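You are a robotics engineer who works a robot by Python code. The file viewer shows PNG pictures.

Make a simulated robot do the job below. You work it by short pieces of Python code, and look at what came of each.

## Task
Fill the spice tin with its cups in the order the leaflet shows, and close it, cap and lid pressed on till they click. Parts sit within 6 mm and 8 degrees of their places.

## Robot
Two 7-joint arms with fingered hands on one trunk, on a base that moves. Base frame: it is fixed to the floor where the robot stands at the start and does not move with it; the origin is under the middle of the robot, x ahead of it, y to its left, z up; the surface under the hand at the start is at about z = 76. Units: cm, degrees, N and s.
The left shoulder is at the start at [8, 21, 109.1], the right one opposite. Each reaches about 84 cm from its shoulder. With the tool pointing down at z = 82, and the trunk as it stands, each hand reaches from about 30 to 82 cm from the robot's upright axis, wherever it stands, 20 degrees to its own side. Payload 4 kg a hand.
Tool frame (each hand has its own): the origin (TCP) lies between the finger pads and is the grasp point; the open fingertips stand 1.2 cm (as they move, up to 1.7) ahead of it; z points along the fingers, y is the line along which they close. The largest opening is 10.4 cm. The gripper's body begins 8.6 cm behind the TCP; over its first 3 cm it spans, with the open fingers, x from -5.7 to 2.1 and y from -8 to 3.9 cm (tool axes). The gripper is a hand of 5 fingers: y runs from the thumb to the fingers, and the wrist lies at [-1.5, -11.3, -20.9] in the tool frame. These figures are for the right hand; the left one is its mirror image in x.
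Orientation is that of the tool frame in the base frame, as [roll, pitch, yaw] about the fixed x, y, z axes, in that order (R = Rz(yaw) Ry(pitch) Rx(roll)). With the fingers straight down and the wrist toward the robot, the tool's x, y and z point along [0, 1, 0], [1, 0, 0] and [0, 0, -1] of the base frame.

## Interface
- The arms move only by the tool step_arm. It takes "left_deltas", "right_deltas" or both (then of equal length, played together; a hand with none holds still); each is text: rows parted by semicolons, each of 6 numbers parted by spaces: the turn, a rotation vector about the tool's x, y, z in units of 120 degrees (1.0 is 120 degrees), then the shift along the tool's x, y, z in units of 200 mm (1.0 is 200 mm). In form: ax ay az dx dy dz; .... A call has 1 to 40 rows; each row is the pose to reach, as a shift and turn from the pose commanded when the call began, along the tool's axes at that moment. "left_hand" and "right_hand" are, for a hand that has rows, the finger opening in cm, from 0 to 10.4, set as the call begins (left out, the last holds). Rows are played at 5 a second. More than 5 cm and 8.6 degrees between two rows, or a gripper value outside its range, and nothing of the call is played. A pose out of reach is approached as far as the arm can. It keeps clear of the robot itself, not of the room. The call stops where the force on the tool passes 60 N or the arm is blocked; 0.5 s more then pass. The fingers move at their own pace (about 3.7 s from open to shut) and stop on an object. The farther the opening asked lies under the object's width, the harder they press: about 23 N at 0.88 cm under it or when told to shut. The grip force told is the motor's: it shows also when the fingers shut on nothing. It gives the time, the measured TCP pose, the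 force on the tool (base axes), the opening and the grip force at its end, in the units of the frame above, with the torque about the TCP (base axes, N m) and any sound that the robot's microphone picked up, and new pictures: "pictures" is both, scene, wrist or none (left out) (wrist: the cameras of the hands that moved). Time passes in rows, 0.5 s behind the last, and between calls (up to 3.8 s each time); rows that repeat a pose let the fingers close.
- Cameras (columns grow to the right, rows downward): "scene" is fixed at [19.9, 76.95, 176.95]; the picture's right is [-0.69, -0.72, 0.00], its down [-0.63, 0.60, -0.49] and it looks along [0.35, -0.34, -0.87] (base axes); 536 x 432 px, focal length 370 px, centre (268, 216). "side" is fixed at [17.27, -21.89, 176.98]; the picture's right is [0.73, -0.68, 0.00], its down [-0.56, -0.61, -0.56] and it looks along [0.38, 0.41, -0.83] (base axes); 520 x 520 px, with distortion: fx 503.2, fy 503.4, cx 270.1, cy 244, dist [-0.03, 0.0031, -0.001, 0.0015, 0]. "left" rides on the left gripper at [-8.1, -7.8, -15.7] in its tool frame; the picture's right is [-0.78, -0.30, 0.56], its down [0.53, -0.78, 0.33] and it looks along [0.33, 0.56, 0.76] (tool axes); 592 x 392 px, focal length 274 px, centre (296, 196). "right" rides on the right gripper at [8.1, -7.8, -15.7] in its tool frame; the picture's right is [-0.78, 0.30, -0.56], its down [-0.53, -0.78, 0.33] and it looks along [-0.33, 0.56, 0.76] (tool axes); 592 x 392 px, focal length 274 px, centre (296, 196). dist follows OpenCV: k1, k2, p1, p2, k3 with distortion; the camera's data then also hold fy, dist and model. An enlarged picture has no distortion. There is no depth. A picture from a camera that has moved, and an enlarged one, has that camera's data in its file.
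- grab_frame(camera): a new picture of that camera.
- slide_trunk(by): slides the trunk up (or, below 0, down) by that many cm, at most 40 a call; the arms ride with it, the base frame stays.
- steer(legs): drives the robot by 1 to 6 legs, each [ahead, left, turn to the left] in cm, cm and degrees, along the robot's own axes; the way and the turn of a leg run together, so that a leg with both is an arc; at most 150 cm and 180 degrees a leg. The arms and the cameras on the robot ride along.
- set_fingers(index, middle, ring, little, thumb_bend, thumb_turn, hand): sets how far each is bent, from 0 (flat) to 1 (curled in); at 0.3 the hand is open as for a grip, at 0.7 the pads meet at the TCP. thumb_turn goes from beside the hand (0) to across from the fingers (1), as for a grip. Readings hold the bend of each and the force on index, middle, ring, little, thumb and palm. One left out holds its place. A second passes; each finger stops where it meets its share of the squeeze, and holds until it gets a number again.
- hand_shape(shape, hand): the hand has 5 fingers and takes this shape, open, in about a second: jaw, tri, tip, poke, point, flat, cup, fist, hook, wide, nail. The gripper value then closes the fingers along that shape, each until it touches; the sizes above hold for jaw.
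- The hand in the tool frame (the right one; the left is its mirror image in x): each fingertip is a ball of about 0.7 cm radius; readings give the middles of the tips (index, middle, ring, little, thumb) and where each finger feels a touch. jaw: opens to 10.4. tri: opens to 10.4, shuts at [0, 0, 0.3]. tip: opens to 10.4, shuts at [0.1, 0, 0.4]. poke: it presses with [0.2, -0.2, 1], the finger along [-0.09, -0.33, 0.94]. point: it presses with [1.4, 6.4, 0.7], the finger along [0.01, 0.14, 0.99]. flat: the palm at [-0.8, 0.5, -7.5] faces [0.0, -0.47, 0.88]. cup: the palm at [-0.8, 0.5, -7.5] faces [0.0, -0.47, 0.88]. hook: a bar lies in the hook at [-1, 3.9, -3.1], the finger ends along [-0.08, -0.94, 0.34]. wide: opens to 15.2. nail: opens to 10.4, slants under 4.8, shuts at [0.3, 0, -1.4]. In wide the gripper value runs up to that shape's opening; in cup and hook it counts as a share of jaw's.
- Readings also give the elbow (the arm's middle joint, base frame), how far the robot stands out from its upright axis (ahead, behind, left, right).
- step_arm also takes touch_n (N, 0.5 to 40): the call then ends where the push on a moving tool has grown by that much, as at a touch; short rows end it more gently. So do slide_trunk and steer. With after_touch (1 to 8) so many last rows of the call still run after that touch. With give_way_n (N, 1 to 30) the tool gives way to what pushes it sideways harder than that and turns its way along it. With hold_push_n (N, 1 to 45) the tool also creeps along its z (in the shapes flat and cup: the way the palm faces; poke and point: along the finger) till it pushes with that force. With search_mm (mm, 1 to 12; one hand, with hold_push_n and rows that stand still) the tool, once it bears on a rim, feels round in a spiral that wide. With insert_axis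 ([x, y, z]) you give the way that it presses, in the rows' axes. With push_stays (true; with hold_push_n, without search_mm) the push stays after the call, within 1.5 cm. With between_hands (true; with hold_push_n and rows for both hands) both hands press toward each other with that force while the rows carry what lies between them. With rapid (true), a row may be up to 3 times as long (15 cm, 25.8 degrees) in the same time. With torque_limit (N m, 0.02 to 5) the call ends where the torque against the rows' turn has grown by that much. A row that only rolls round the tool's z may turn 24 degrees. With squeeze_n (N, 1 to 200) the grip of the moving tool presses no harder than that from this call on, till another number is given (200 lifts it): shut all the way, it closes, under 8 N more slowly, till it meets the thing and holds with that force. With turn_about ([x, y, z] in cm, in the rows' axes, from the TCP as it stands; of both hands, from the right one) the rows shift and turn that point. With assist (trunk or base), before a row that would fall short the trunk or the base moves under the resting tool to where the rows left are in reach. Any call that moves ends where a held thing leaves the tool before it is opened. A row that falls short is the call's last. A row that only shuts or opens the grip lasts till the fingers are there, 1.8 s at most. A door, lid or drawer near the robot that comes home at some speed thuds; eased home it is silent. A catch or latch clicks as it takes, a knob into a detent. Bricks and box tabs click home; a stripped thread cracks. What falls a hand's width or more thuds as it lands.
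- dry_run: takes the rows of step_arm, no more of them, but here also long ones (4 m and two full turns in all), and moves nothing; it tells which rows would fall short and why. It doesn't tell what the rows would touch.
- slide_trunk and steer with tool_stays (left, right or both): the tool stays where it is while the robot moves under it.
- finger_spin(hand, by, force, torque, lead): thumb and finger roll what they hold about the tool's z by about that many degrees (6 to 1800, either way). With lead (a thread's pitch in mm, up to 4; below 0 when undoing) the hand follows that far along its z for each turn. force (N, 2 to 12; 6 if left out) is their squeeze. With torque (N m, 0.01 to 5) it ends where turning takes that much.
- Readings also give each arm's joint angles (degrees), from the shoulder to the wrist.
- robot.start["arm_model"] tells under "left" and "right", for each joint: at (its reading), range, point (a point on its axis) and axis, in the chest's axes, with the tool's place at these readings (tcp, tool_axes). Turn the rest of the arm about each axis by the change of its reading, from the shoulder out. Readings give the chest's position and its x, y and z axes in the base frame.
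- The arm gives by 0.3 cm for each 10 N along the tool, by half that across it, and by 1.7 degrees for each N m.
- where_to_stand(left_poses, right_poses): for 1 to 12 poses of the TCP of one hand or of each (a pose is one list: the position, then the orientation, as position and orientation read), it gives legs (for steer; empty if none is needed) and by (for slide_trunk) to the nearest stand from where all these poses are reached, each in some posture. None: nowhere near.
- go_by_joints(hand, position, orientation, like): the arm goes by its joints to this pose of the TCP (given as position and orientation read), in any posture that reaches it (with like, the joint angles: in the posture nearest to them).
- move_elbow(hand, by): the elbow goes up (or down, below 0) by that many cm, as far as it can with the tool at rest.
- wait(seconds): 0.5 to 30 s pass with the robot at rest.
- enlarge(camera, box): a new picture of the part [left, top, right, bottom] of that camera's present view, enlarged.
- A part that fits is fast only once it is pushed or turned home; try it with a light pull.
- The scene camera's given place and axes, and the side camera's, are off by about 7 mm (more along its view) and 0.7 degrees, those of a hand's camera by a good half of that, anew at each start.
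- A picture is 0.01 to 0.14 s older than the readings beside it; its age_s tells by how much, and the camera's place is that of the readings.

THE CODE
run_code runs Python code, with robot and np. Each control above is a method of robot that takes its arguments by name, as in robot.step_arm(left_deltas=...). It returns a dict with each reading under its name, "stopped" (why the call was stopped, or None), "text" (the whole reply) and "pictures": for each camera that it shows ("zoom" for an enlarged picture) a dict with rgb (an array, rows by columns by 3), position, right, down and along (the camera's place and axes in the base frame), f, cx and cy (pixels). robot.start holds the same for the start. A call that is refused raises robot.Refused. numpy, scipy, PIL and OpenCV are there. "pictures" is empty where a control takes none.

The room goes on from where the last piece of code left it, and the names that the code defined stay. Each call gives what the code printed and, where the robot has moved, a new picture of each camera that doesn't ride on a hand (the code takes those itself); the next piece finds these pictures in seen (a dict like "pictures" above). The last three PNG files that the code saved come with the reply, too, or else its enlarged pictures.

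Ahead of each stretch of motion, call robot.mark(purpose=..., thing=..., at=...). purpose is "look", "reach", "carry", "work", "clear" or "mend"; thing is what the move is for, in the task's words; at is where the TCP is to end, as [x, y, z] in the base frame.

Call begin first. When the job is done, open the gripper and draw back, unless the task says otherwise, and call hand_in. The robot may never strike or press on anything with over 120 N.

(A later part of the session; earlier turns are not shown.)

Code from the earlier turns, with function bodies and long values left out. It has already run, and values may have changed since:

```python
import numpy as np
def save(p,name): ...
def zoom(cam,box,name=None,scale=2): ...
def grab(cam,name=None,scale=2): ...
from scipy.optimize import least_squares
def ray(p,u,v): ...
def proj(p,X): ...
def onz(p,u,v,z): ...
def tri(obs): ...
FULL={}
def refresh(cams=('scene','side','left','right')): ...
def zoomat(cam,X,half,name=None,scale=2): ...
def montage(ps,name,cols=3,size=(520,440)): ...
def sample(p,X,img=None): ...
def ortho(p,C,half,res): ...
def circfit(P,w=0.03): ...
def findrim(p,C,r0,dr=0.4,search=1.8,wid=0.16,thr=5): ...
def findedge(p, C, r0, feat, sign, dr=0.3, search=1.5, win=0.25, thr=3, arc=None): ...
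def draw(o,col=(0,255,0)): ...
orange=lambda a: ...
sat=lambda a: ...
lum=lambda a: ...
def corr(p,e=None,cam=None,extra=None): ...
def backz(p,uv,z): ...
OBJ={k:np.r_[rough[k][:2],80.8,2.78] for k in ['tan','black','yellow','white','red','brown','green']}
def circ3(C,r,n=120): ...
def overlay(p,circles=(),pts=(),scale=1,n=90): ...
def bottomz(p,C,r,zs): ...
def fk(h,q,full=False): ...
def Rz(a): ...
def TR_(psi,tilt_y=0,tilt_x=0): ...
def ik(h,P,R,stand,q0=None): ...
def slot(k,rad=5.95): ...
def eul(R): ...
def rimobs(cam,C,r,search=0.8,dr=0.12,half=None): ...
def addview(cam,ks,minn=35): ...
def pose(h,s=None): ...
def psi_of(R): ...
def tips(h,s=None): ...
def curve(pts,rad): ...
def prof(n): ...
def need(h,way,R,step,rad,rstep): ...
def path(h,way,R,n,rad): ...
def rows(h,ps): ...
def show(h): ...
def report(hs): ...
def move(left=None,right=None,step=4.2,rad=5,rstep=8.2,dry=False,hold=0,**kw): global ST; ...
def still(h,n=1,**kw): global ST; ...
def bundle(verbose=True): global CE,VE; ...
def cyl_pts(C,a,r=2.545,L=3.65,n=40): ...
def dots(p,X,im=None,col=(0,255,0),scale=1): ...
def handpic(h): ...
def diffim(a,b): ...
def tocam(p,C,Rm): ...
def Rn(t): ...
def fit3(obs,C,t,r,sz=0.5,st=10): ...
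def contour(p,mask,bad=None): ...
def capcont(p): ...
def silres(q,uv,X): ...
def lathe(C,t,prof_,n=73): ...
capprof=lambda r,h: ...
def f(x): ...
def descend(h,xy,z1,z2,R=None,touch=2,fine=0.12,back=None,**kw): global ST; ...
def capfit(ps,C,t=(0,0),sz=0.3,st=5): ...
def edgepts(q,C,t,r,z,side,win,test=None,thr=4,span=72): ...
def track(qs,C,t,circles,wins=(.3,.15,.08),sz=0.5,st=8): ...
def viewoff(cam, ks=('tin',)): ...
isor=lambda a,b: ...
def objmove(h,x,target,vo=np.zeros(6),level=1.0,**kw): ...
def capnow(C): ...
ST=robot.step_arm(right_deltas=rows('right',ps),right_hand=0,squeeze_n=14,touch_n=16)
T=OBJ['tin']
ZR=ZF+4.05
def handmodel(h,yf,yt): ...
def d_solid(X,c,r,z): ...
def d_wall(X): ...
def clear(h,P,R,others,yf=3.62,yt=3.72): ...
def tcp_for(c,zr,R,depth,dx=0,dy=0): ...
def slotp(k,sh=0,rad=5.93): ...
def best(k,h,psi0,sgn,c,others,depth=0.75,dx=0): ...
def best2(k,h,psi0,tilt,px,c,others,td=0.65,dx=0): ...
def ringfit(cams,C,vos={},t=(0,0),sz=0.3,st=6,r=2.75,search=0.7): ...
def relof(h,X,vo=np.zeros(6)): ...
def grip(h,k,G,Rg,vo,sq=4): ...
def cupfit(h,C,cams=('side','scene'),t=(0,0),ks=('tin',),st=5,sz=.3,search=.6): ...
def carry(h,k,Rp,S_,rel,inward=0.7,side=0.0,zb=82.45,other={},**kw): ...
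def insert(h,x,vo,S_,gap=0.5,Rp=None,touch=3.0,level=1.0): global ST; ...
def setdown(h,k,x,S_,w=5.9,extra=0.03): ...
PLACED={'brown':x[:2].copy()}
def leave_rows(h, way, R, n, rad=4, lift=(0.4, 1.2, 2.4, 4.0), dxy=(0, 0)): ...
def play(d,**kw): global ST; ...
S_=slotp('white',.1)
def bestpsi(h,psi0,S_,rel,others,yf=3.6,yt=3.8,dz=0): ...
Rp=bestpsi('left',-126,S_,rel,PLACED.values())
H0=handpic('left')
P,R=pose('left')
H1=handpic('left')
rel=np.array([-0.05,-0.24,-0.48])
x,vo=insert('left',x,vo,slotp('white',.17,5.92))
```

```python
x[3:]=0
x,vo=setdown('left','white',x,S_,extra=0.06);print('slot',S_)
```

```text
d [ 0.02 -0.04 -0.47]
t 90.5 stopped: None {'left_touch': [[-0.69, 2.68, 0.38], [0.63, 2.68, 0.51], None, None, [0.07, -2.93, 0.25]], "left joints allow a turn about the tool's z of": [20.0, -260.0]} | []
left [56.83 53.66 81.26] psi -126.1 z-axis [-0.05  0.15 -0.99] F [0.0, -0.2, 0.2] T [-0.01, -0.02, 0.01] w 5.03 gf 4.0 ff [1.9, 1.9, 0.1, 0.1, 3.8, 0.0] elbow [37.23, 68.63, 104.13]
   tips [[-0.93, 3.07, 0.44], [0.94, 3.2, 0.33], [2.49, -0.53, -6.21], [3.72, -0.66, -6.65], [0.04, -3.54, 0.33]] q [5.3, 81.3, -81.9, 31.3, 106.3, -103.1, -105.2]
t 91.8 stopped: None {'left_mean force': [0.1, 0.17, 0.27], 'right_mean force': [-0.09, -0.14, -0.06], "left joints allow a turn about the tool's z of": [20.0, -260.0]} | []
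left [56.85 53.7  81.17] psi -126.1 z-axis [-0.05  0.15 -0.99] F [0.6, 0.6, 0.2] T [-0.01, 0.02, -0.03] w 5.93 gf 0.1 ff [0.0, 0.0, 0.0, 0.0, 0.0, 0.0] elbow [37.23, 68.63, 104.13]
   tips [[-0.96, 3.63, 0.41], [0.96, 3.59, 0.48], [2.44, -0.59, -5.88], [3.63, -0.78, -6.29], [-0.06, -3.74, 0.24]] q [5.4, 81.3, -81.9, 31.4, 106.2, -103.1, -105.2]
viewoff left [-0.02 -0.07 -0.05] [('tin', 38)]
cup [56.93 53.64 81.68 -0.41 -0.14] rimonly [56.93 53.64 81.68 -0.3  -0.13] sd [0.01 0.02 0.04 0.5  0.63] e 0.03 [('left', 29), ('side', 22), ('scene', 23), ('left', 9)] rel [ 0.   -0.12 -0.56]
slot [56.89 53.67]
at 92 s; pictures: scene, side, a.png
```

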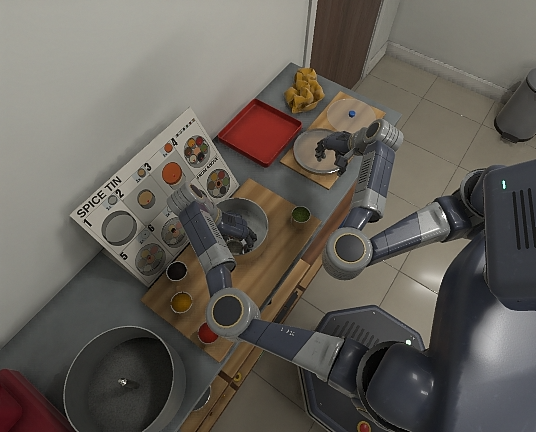

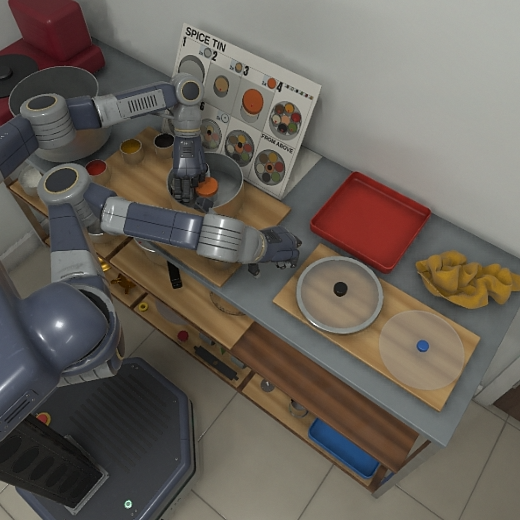

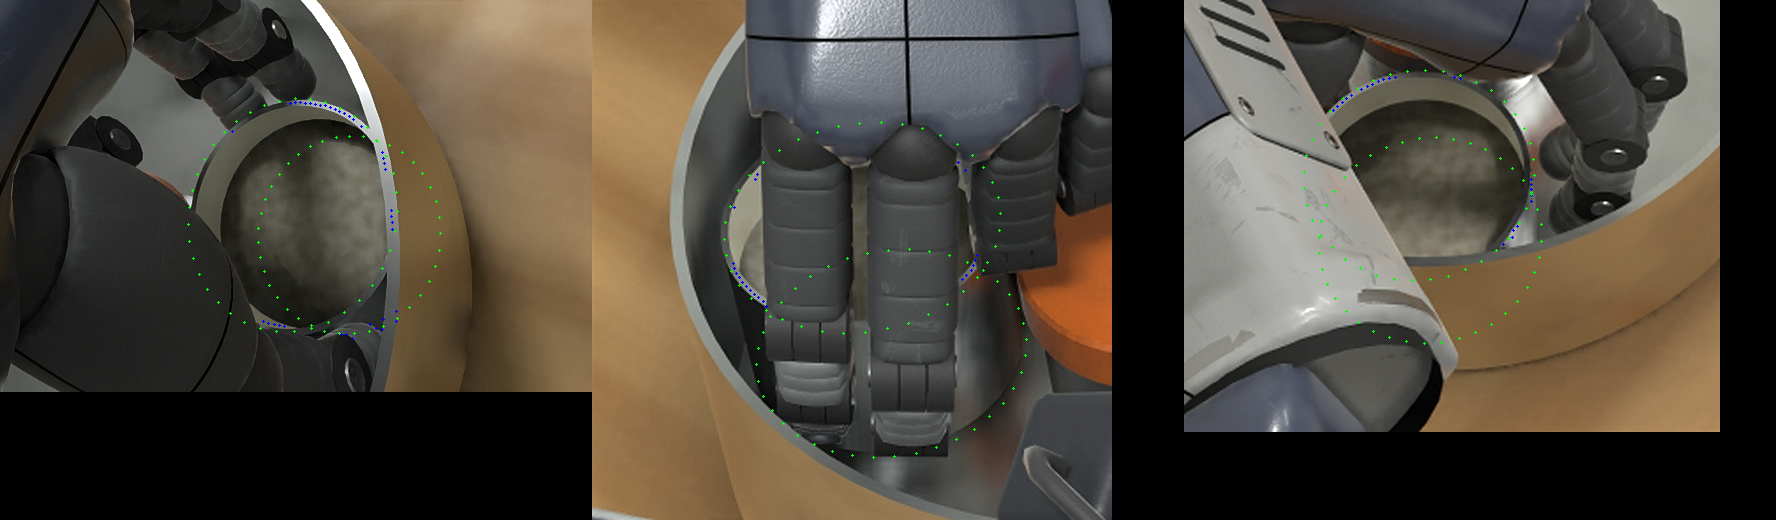

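```python
PLACED['white']=x[:2].copy()
def checkplaced(ks=None,cams=('side','scene')):
    for k in ks or list(PLACED):
        r=[]
        for cam in cams:
            try:
                o=rimobs(cam,np.r_[PLACED[k],ZR-.02],2.75,search=.6,dr=.04)
                if o['n']>=20:
                    P=backz(corr(o['raw']),o['uv'],ZR-.02);c=least_squares(lambda c:np.hypot(*(P[:,:2]-c).T)-2.75,o['q'][:2] if abs(o['q'][2]-2.75)<.2 else PLACED[k],loss='cauchy',f_scale=.02)
                    if np.median(np.abs(c.fun))<.02: r.append((cam,c.x,o['n']))
            except Exception: pass
        if r: PLACED[k]=np.average([a[1] for a in r],0,[a[2]**2 for a in r])
        print(k,r,'err',PLACED[k]-slotp(k,0,5.94))
k='black';Rg=TR_(-55,-7,6);DEP=1.15;G=tcp_for(OBJ[k],OBJ[k][2],Rg,DEP,dy=0.05)
robot.mark(purpose='reach',thing='black cup',at=list(G))
P,R=pose('left');n=17
play({'left':leave_rows('left',[[P[0]+.3,P[1]-.3,89.5],[G[0],G[1],89.5],G+[0,0,4]],Rg,n,rad=3.5,dxy=(.3,-.3))})
vo=viewoff('left',('black','yellow','tin'))
P,R=pose('left');print('true',P+vo[:3],'G',G)
checkplaced()
montage([FULL['left'],zoomat('side',T[:3],11),zoomat('scene',T[:3],11)],'b.png')
```

```text
left max step 2.05 6.7
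t 96.1 stopped: None {"left joints allow a turn about the tool's z of": [20.0, -160.0]} | []
left [62.62 69.19 84.62] psi -55.8 z-axis [-0.16  0.02 -0.99] F [-0.1, -0.4, 0.2] T [-0.02, -0.02, 0.01] w 5.93 gf 0.2 ff [0.0, 0.0, 0.0, 0.1, 0.0, 0.1] elbow [30.42, 79.79, 105.06]
   tips [[-0.96, 3.63, 0.41], [0.96, 3.59, 0.48], [2.45, -0.73, -5.57], [3.74, -0.77, -6.19], [-0.06, -3.74, 0.24]] q [30.6, 83.2, -78.9, 39.2, 106.8, -80.2, -57.7]
viewoff left [ 0.14  0.09 -0.06] [('black', 103), ('yellow', 85), ('tin', 51)]
true [62.76 69.28 84.56] G [62.66 69.28 80.58]
brown [('side', array([62.73, 54.94]), 112), ('scene', array([62.73, 54.92]), 88)] err [-0.06  0.1 ]
white [('side', array([56.94, 53.78]), 58), ('scene', array([56.94, 53.75]), 67)] err [-0.02  0.02]
at 96 s; pictures: scene, side, b.png
```

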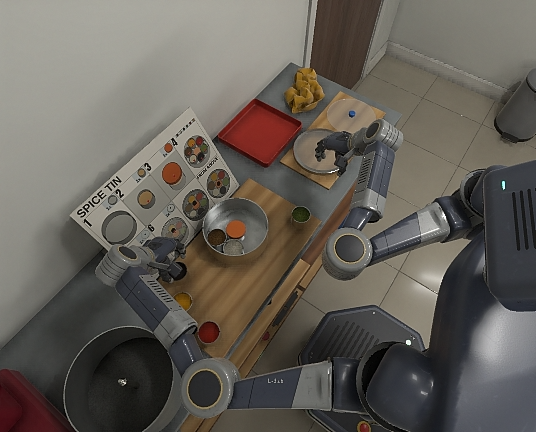

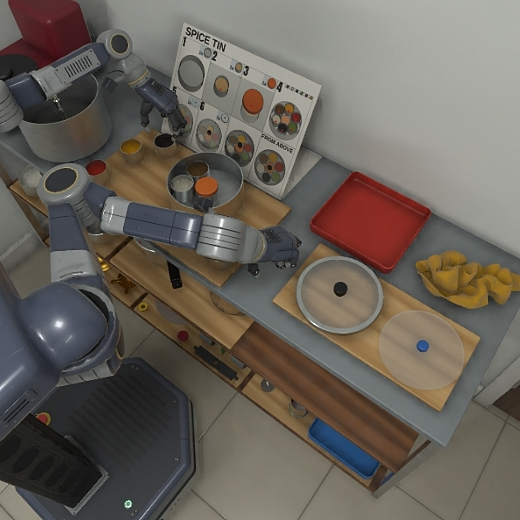

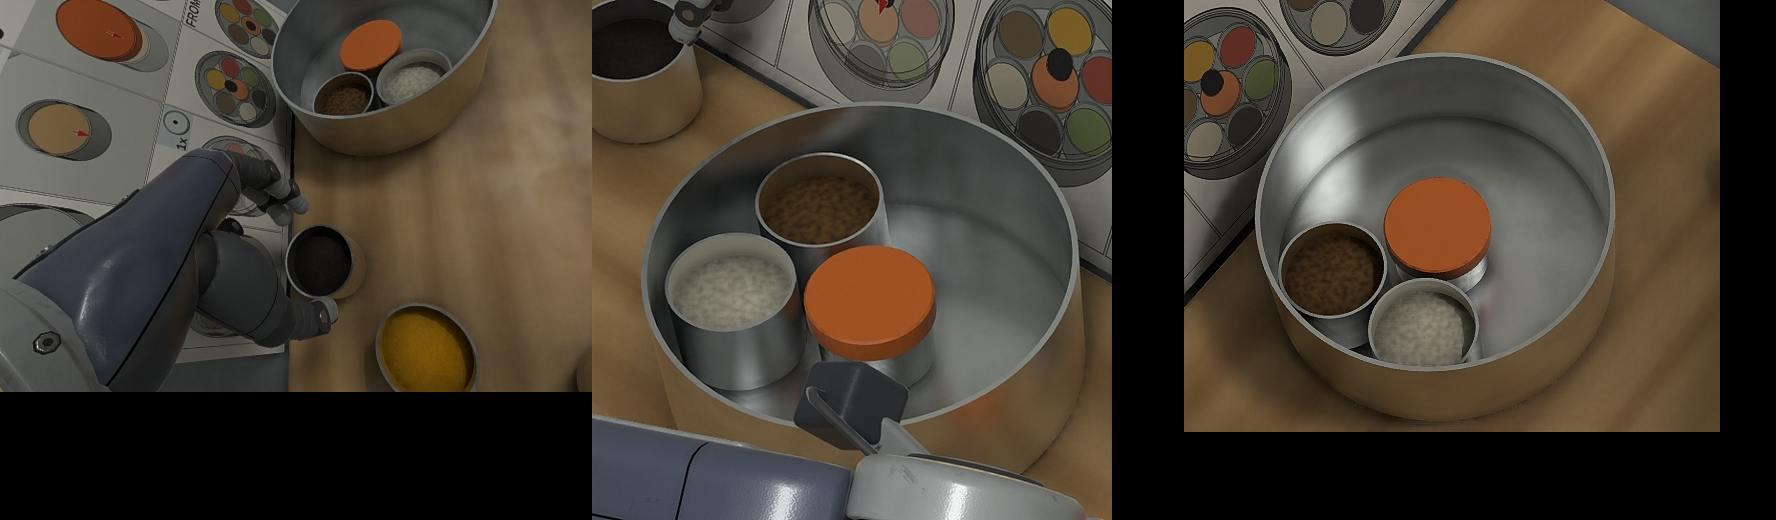

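```python
def grip(h,k,G,Rg,vo,ks,sq=4,w=6.7):
    move(**{h:([G-vo[:3]],Rg),h+'_hand':w},step=1.3)
    assert ST['stopped'] is None and max(ST[h+'_finger forces'])<0.8
    still(h,1,**{h+'_hand':0},squeeze_n=sq)
    x,vo=cupfit(h,OBJ[k],ks=ks,st=1);return x,vo,relof(h,x,vo)
x,vo,rel=grip('left','black',G,Rg,vo,('yellow','tin'))
S_=slotp('black',0)
Rp=bestpsi('left',-66,S_,rel,PLACED.values())
```

```text
t 97.7 stopped: None {"left joints allow a turn about the tool's z of": [20.0, -160.0]} | []
left [62.62 69.25 80.57] psi -55.3 z-axis [-0.16  0.02 -0.99] F [-0.2, -0.7, 0.0] T [-0.01, -0.03, -0.01] w 6.59 gf 0.0 ff [0.1, 0.0, 0.0, 0.0, 0.0, 0.0] elbow [30.15, 79.34, 103.2]
   tips [[-0.91, 4.03, 0.43], [0.84, 3.94, 0.46], [2.45, -0.73, -5.57], [3.74, -0.77, -6.19], [0.01, -4.06, 0.29]] q [29.9, 79.1, -78.9, 37.4, 104.8, -77.4, -60.0]
t 99.2 stopped: None {'left_mean force': [-0.07, 0.01, 0.26], 'left_touch': [[-0.65, 2.63, 0.41], [0.79, 2.84, 0.54], None, None, [-0.01, -2.87, 0.35]], 'right_mean force': [0.0, 0.08, 0.07], "left joints allow a turn about the tool's z of": [20.0, -160.0]} | []
left [62.62 69.25 80.59] psi -55.3 z-axis [-0.16  0.02 -0.99] F [-0.2, 0.0, 0.5] T [0.0, 0.01, 0.02] w 5.15 gf 3.7 ff [1.2, 2.3, 0.0, 0.1, 3.8, 0.0] elbow [30.15, 79.34, 103.2]
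   tips [[-0.89, 3.19, 0.34], [0.88, 3.21, 0.39], [2.56, -0.71, -5.91], [3.53, -0.82, -6.61], [-0.03, -3.55, 0.3]] q [30.0, 79.1, -78.9, 37.5, 104.8, -77.4, -60.0]
viewoff left [-0.   -0.07 -0.  ] [('yellow', 73), ('tin', 39)]
cup [62.52 69.41 81.37 -0.13  0.14] rimonly [62.51 69.41 81.37  0.03  0.06] sd [0.01 0.01 0.01 0.17 0.17] e 0.007 [('left', 60), ('side', 96), ('scene', 35), ('left', 44)] rel [-0.04 -0.33 -0.75]
best psi -68.0 [0.73 0.36 4.81 2.1  0.31]
at 99 s; pictures: scene, side, a.png
```

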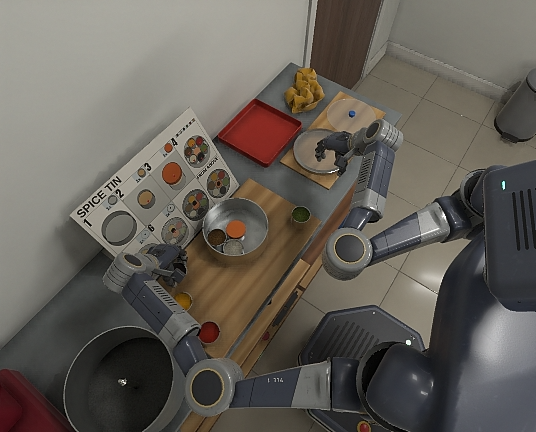

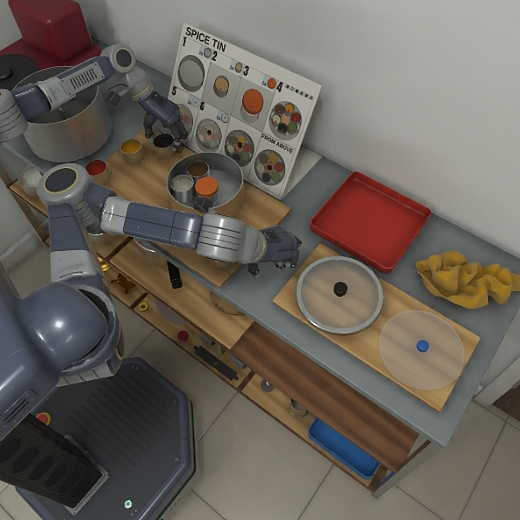

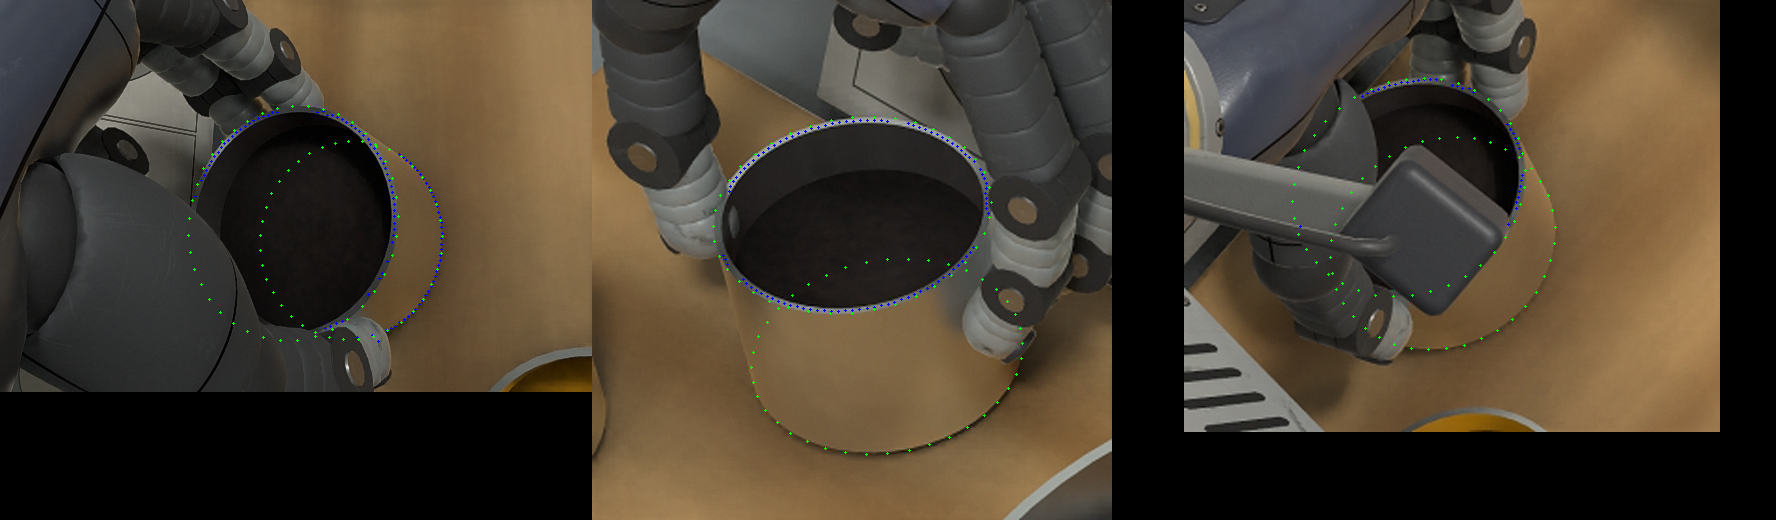

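```python
Rp=Rz(0.7)@Rp
robot.mark(purpose='carry',thing='black cup',at=list(np.r_[S_,ZR]-Rp@rel))
x,vo=carry('left','black',Rp,S_,rel);print('slot',S_)
```

```text
dry 15 every row is in reach
left fingertips at the last pose, as now bent (base frame): [[55.9, 44.7, 85.2], [57.6, 45.3, 85.0], [58.5, 49.3, 91.5], [59.5, 49.8, 92.0], [54.2, 51.2, 85.9]]
t 102.7 stopped: None {'left_touch': [[-0.68, 2.59, 0.45], [0.81, 2.83, 0.45], None, None, [-0.06, -2.84, 0.28]], "left joints allow a turn about the tool's z of": [70.0, -180.0]} | []
left [55.61 48.01 85.83] psi -67.5 z-axis [-0.15  0.05 -0.99] F [0.3, 0.4, -1.4] T [0.01, 0.0, 0.01] w 5.15 gf 4.2 ff [1.5, 2.3, 0.1, 0.0, 3.6, 0.1] elbow [32.51, 77.47, 105.38]
   tips [[-0.89, 3.19, 0.34], [0.88, 3.21, 0.39], [2.58, -0.55, -6.21], [3.7, -0.57, -6.82], [-0.03, -3.4, 0.3]] q [24.4, 82.9, -83.9, 71.5, 102.9, -69.8, -31.6]
viewoff left [ 0.14 -0.08 -0.03] [('tin', 36)]
cup [55.64 48.11 86.43  1.25  0.67] rimonly [55.64 48.1  86.44  1.38  0.63] sd [0.02 0.01 0.02 0.27 0.24] e 0.004 [('left', 30), ('side', 59), ('left', 48)] rel [-0.11 -0.27 -0.6 ]
slot [54.99 48.14]
at 103 s; pictures: scene, side, a.png
```

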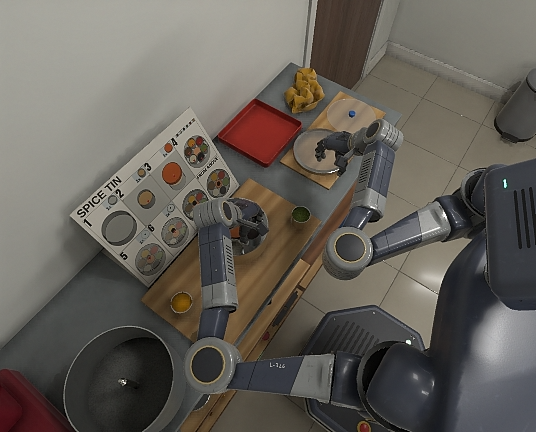

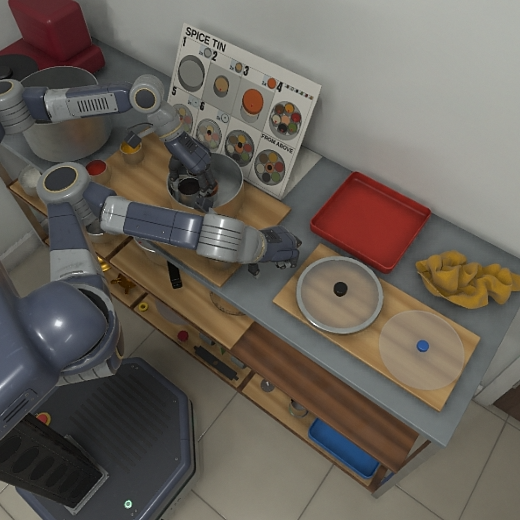

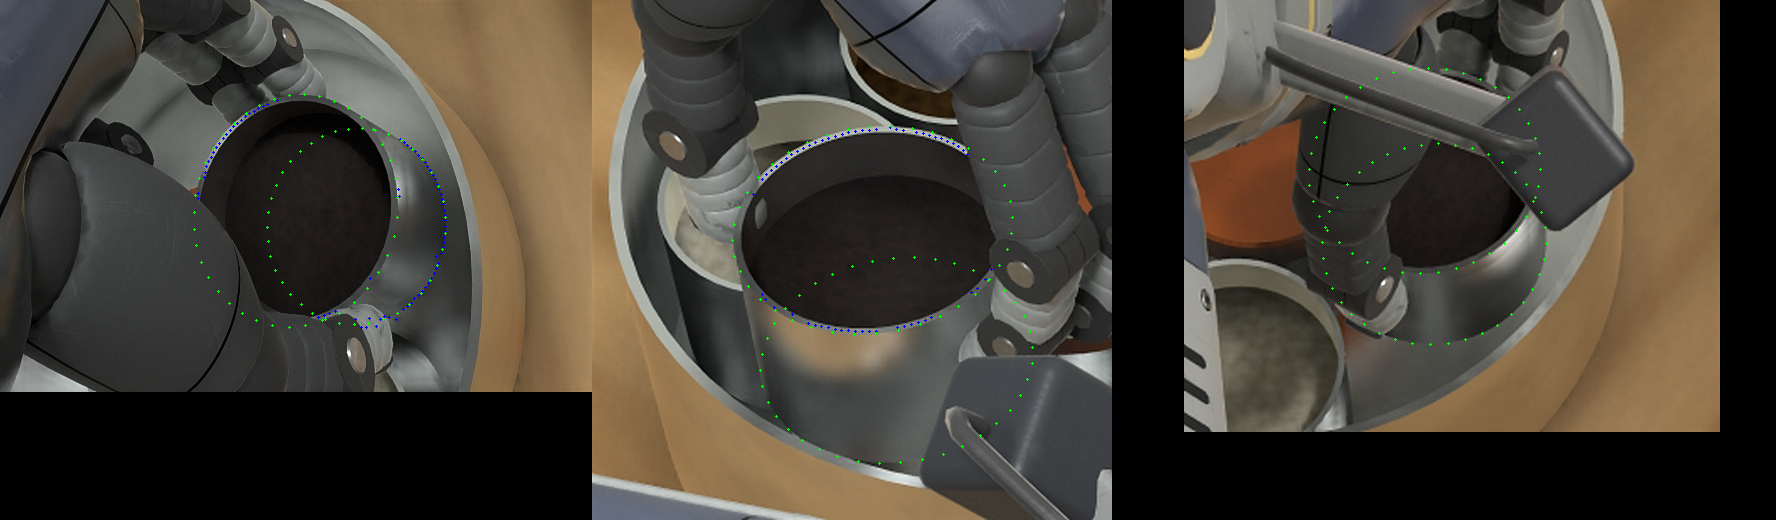

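```python
x,vo=insert('left',x,vo,slotp('black',.05,5.9),level=0.7);print('slot',S_, 'dist',np.linalg.norm(x[:2]-PLACED['white']))
```

```text
t 105.4 stopped: None {'left_touch': [[-0.67, 2.69, 0.44], [0.75, 2.8, 0.53], None, None, [0.06, -2.78, 0.34]], "left joints allow a turn about the tool's z of": [70.0, -180.0]} | []
left [55.   47.92 81.6 ] psi -67.3 z-axis [-0.13  0.06 -0.99] F [-0.4, 0.7, -1.2] T [0.02, 0.0, 0.01] w 5.15 gf 4.4 ff [1.4, 2.2, 0.0, 0.0, 3.6, 0.0] elbow [32.06, 77.41, 103.19]
   tips [[-0.89, 3.19, 0.34], [0.88, 3.21, 0.39], [2.58, -0.55, -6.21], [3.7, -0.57, -6.82], [-0.03, -3.4, 0.3]] q [25.4, 78.1, -86.3, 73.0, 98.4, -65.9, -32.4]
viewoff left [-0.04 -0.11  0.03] [('tin', 33)]
cup [55.01 48.07 82.35 -0.24 -0.34] rimonly [55.01 48.07 82.35 -0.19 -0.42] sd [0.02 0.01 0.03 0.51 0.47] e 0.02 [('left', 36), ('side', 37), ('scene', 25), ('left', 11)] rel [ 0.07 -0.29 -0.7 ]
slot [54.99 48.14] dist 6.007040735310973
at 105 s; pictures: scene, side, a.png
```

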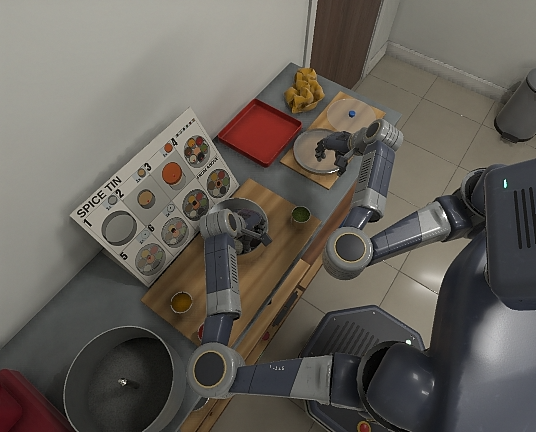

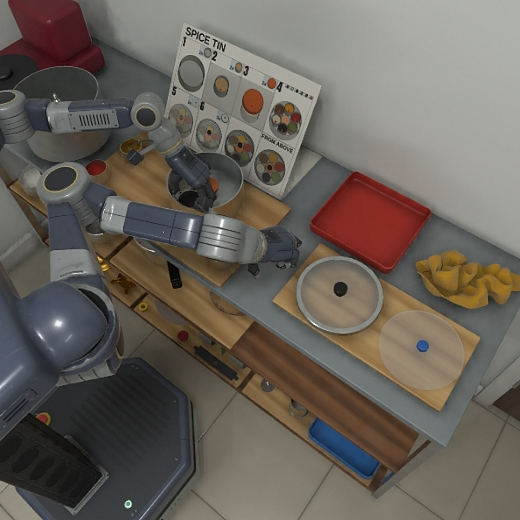

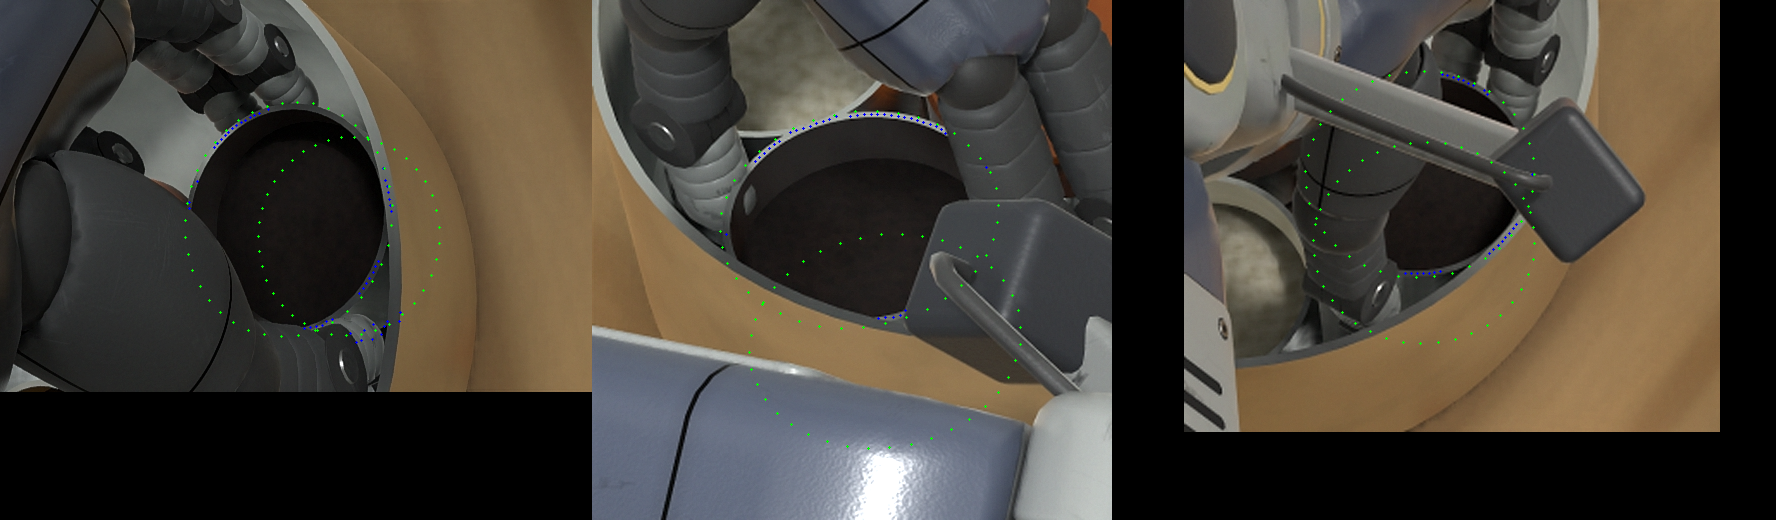

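```python
x,vo=setdown('left','black',x,S_,extra=0.03);print('slot',S_)
PLACED['black']=x[:2].copy()
pp=[zoomat(c,[46.5,93.5,88],17) for c in('scene','side')]
montage([overlay(p,[([46.7,93.6,92],11.3),([46.7,93.6,76.5],12.3)]) for p in pp],'b.png',cols=2)
```

```text
d [-0.03  0.05 -0.61]
t 106.4 stopped: None {'left_touch': [[-0.68, 2.55, 0.47], [0.78, 2.8, 0.53], None, None, [0.02, -2.76, 0.32]], "left joints allow a turn about the tool's z of": [70.0, -180.0]} | []
left [55.05 48.04 80.93] psi -67.3 z-axis [-0.13  0.06 -0.99] F [0.0, -0.7, -0.1] T [0.02, -0.01, 0.0] w 5.15 gf 4.3 ff [1.4, 2.3, 0.0, 0.1, 3.9, 0.0] elbow [31.63, 77.74, 102.8]
   tips [[-0.89, 3.19, 0.34], [0.88, 3.21, 0.39], [2.58, -0.55, -6.21], [3.7, -0.57, -6.82], [-0.03, -3.4, 0.3]] q [25.6, 77.4, -86.5, 73.0, 97.9, -65.5, -32.7]
t 107.5 stopped: None {'left_mean force': [0.11, 0.15, -0.12], 'right_mean force': [-0.15, 0.14, -0.11], "left joints allow a turn about the tool's z of": [70.0, -180.0]} | []
left [55.05 48.02 80.96] psi -67.3 z-axis [-0.13  0.06 -0.99] F [-1.1, 0.3, 0.3] T [-0.02, 0.0, -0.01] w 5.88 gf 0.0 ff [0.1, 0.0, 0.0, 0.0, 0.0, 0.0] elbow [31.71, 77.32, 102.72]
   tips [[-0.91, 3.58, 0.33], [0.89, 3.58, 0.39], [2.58, -0.61, -5.97], [3.73, -0.79, -6.45], [0.05, -3.79, 0.39]] q [25.5, 77.4, -86.5, 73.0, 98.0, -65.5, -32.6]
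viewoff left [-0.02 -0.12 -0.01] [('tin', 34)]
cup [55.02 48.24 81.75  1.26  0.98] rimonly [55.02 48.24 81.75  1.26  0.98] sd [0.02 0.02 0.02 0.56 0.57] e 0.019 [('left', 32), ('side', 37), ('scene', 27)] rel [ 0.04 -0.4  -0.78]
slot [54.99 48.14]
at 108 s; pictures: scene, side, a.png, b.png
```

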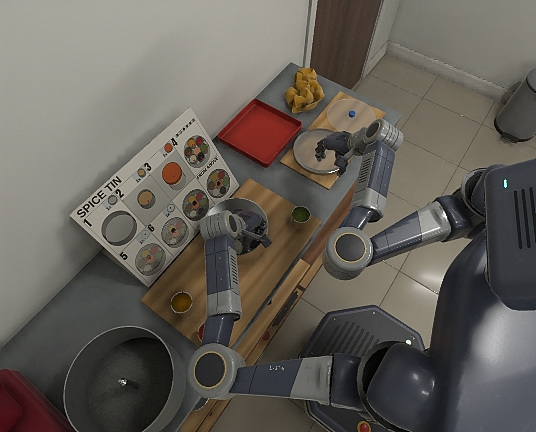

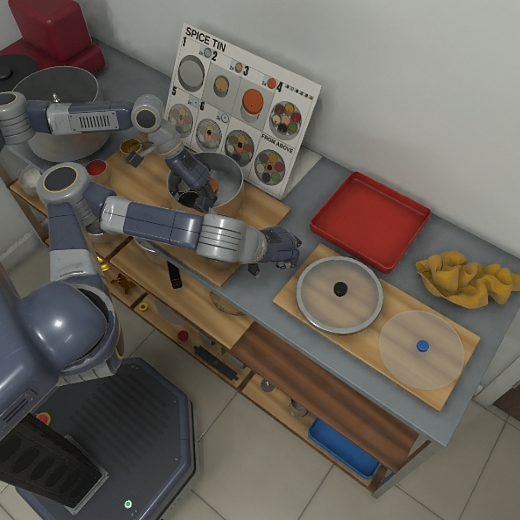

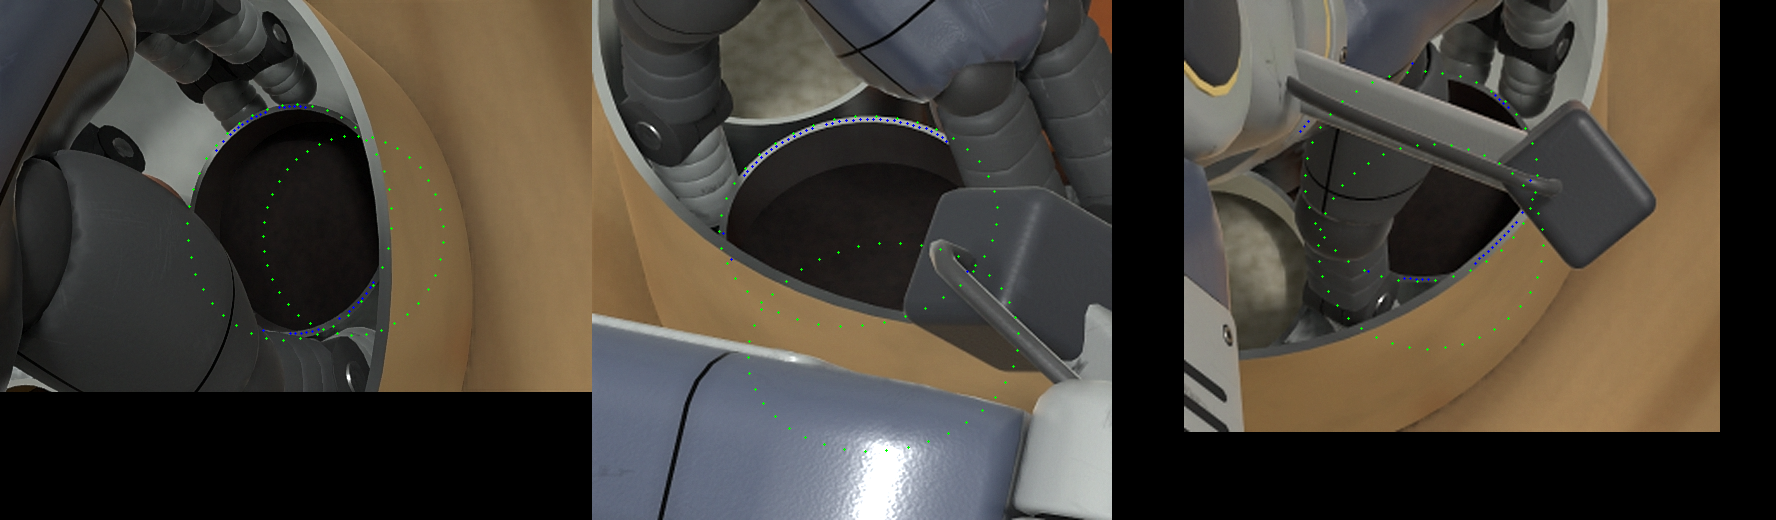

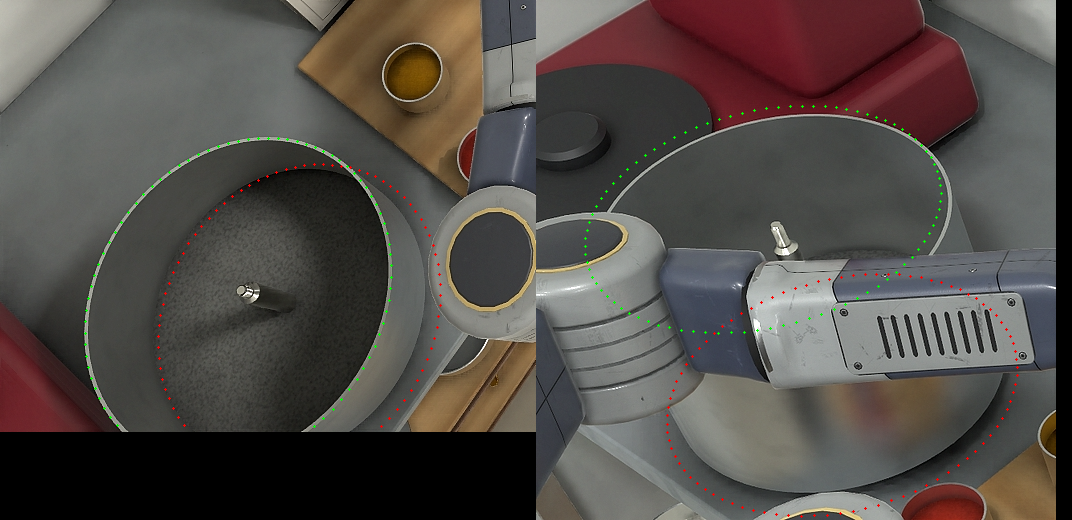

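```python
Rg=TR_(-7,-7,6);G=tcp_for(OBJ['green'],OBJ['green'][2],Rg,1.15,dy=0.08)
RgL=TR_(12,-7,6);GL=tcp_for(OBJ['red'],OBJ['red'][2],RgL,1.15,dy=0.08)
robot.mark(purpose='reach',thing='green cup',at=list(G))
P,R=pose('left');n=17
play({'left':leave_rows('left',[[P[0]+.3,P[1],89.5],[GL[0],GL[1]-1,89.5],GL+[0,0,4]],RgL,n,rad=3.5,dxy=(.3,0)),'right':path('right',[G+[0,-2,8],G+[0,0,4]],Rg,n,4)},right_hand=6.7)
vo=viewoff('right',('green','tin'))
P,R=pose('right');print('true',P+vo[:3],'G',G)
checkplaced()
montage([FULL['right'],FULL['left'],zoomat('scene',T[:3],11)],'b.png')
```

```text
left max step 2.98 7.5
right max step 1.12 0.7
t 111.5 stopped: None {"left joints allow a turn about the tool's z of": [190.0, -160.0], "right joints allow a turn about the tool's z of": [160.0, -180.0]} | []
left [44.   73.59 84.67] psi 11.3 z-axis [-0.08 -0.14 -0.99] F [0.7, -0.6, 0.1] T [0.0, 0.0, -0.02] w 5.93 gf 0.0 ff [0.0, 0.0, 0.0, 0.1, 0.0, 0.1] elbow [7.31, 88.86, 107.43]
   tips [[-0.91, 3.58, 0.33], [0.89, 3.58, 0.39], [2.43, -0.66, -5.56], [3.6, -0.79, -6.15], [0.05, -3.79, 0.39]] q [80.0, 87.2, -93.7, 112.3, 72.0, -59.0, 40.6]
right [51.2  32.17 84.33] psi -7.9 z-axis [-0.12 -0.11 -0.99] F [-0.3, -0.3, -0.6] T [0.03, -0.07, 0.01] w 6.63 gf 0.1 ff [0.2, 0.0, 0.1, 0.1, 0.0, 0.0] elbow [14.86, 47.17, 102.83]
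   tips [[0.87, 3.95, 0.44], [-0.83, 3.98, 0.36], [-2.51, -0.74, -5.65], [-3.62, -0.83, -6.2], [-0.04, -4.14, 0.31]] q [-78.8, 78.1, 87.5, 110.6, -78.4, -64.6, -16.2]
viewoff right [-0.   -0.07 -0.03] [('green', 61), ('tin', 38)]
true [51.2 32.1 84.3] G [51.22 32.09 80.58]
brown [('side', array([62.73, 54.94]), 113), ('scene', array([62.73, 54.92]), 91)] err [-0.06  0.1 ]
white [('side', array([56.94, 53.75]), 39), ('scene', array([56.94, 53.75]), 77)] err [-0.02  0.01]
black [('side', array([54.96, 48.2 ]), 28), ('scene', array([54.96, 48.19]), 72)] err [-0.02  0.05]
at 112 s; pictures: scene, side, b.png
```

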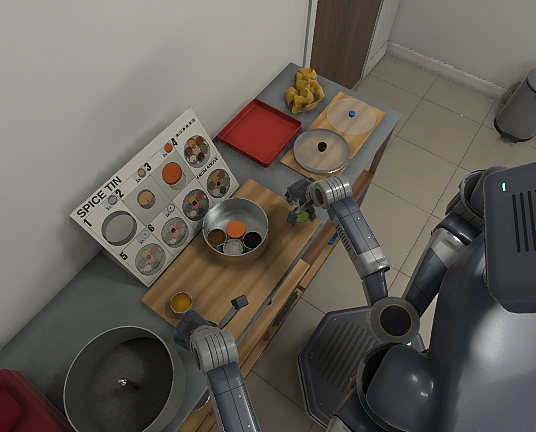

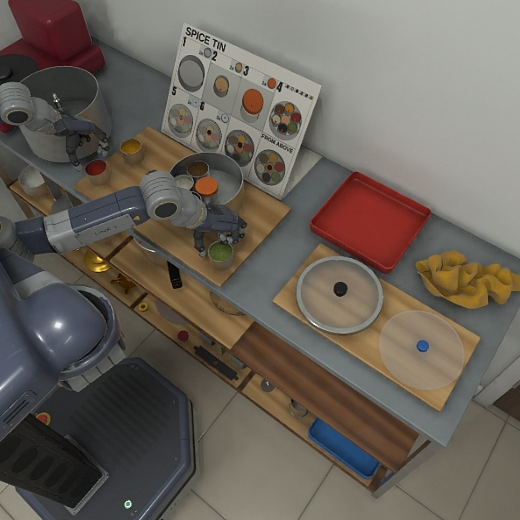

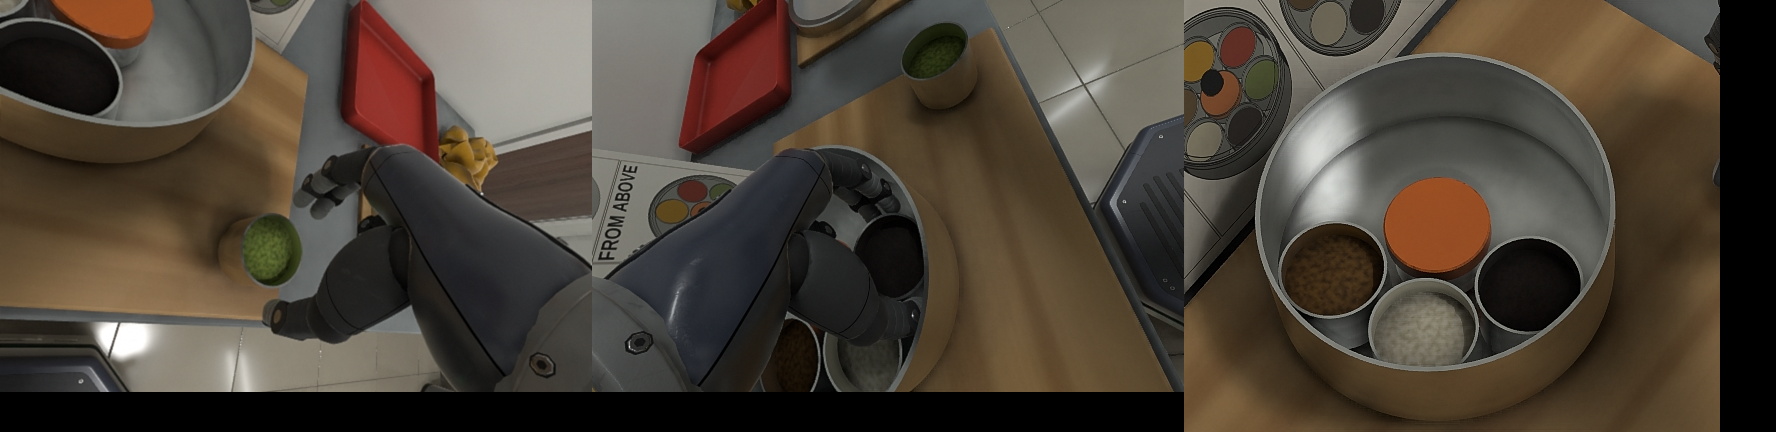

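```python
Rg=TR_(-7,-11,6);G=tcp_for(OBJ['green'],OBJ['green'][2],Rg,1.1,dy=0.08)
x,vo,rel=grip('right','green',G,Rg,vo,('tin',))
S_=slotp('green',-.08)
Rp=bestpsi('right',-7,S_,rel,PLACED.values())
```

```text
t 112.8 stopped: None {"right joints allow a turn about the tool's z of": [160.0, -180.0]} | []
right [50.87 32.02 80.85] psi -8.3 z-axis [-0.13 -0.17 -0.98] F [-0.3, -1.0, 0.1] T [0.0, 0.0, 0.0] w 6.63 gf 0.1 ff [0.0, 0.0, 0.0, 0.0, 0.0, 0.0] elbow [14.06, 46.35, 100.46]
   tips [[0.87, 3.95, 0.44], [-0.83, 3.98, 0.36], [-2.51, -0.74, -5.65], [-3.62, -0.83, -6.2], [-0.04, -4.14, 0.31]] q [-80.4, 73.0, 92.0, 107.5, -77.7, -61.1, -11.7]
t 114.1 stopped: None {'left_mean force': [0.01, -0.08, 0.08], 'right_mean force': [0.2, -0.14, -0.2], 'right_touch': [[0.83, 2.83, 0.46], [-0.81, 2.66, 0.43], None, None, [0.07, -2.82, 0.25]], "right joints allow a turn about the tool's z of": [160.0, -180.0]} | []
right [51.02 32.19 80.67] psi -8.3 z-axis [-0.13 -0.17 -0.98] F [-0.1, 0.6, 0.1] T [0.01, 0.04, -0.05] w 5.22 gf 3.3 ff [1.9, 2.0, 0.0, 0.0, 3.8, 0.0] elbow [14.06, 46.35, 100.46]
   tips [[0.76, 3.32, 0.36], [-0.85, 3.29, 0.39], [-2.42, -0.69, -5.97], [-3.58, -0.86, -6.48], [-0.07, -3.36, 0.29]] q [-80.4, 73.0, 92.0, 107.4, -77.6, -61.1, -11.7]
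viewoff right [-0.1   0.04 -0.01] [('tin', 32)]
cup [50.89 32.12 81.42 -0.34  0.02] rimonly [50.89 32.12 81.4  -0.14 -0.53] sd [0.01 0.01 0.01 0.23 0.23] e 0.011 [('right', 62), ('side', 57), ('scene', 18), ('right', 48)] rel [-0.25 -0.1  -0.72]
best psi -6.0 [1.26 0.24 0.74 1.62 0.26]
at 114 s; pictures: scene, side, a.png
```

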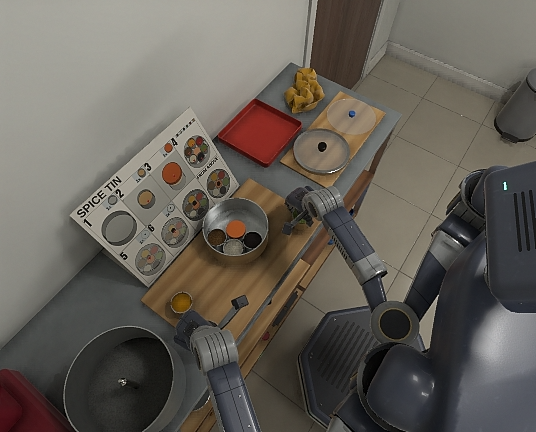

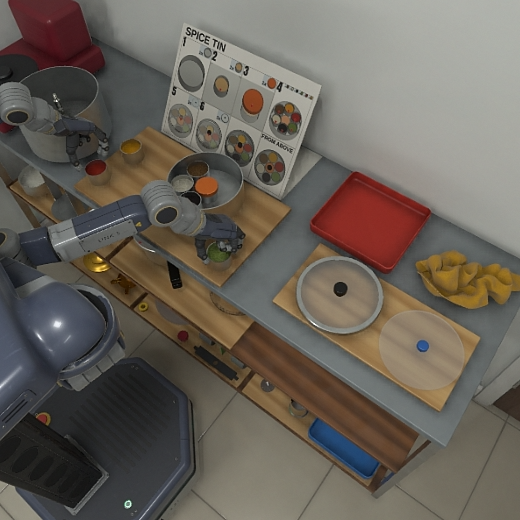

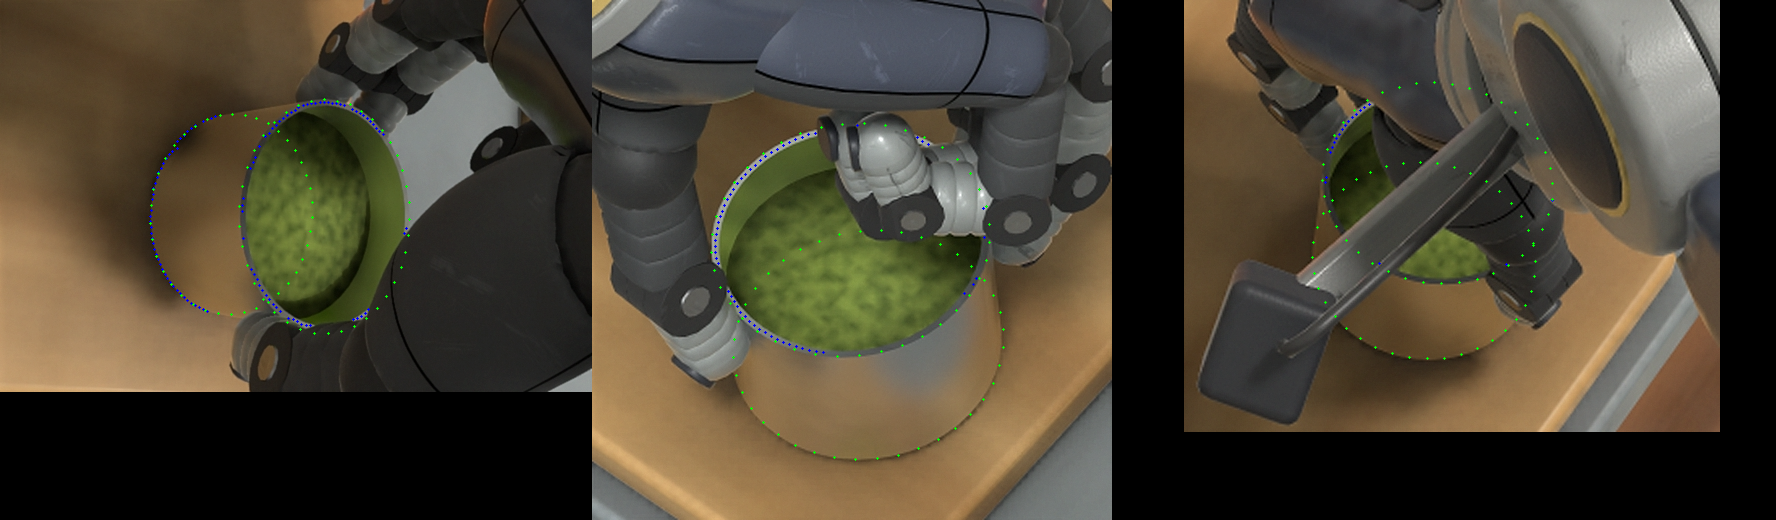

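```python
robot.mark(purpose='carry',thing='green cup',at=list(np.r_[S_,ZR]-Rp@rel))
x,vo=carry('right','green',Rp,S_,rel,inward=0.8);print('slot',S_)
```

```text
dry 12 every row is in reach
right fingertips at the last pose, as now bent (base frame): [[62.4, 44.8, 84.9], [62.2, 43.1, 85.2], [58.9, 43.2, 92.2], [58.8, 42.1, 92.9], [55.7, 44.7, 85.9]]
t 116.9 stopped: None {'right_touch': [[0.83, 2.8, 0.38], [-0.86, 2.7, 0.42], None, None, [-0.01, -2.85, 0.18]], "right joints allow a turn about the tool's z of": [70.0, -140.0]} | []
right [59.14 44.41 85.7 ] psi -5.9 z-axis [-0.12 -0.18 -0.98] F [-0.2, 0.2, -0.5] T [0.01, 0.02, -0.02] w 5.22 gf 3.4 ff [1.7, 2.2, 0.0, 0.1, 3.7, 0.0] elbow [19.92, 46.79, 103.52]
   tips [[0.89, 3.34, 0.36], [-0.85, 3.29, 0.39], [-2.55, -0.55, -6.3], [-3.68, -0.58, -6.77], [-0.12, -3.49, 0.37]] q [-68.4, 79.9, 79.5, 74.8, -92.7, -68.5, 9.2]
viewoff right [-0.07  0.04  0.05] [('tin', 79)]
cup [58.96 44.44 86.45  0.03 -0.3 ] rimonly [58.96 44.45 86.45  0.03 -0.54] sd [0.01 0.01 0.01 0.22 0.21] e 0.009 [('right', 77), ('side', 63), ('right', 49)] rel [-0.15 -0.19 -0.67]
slot [58.78 43.66]
at 117 s; pictures: scene, side, a.png
```

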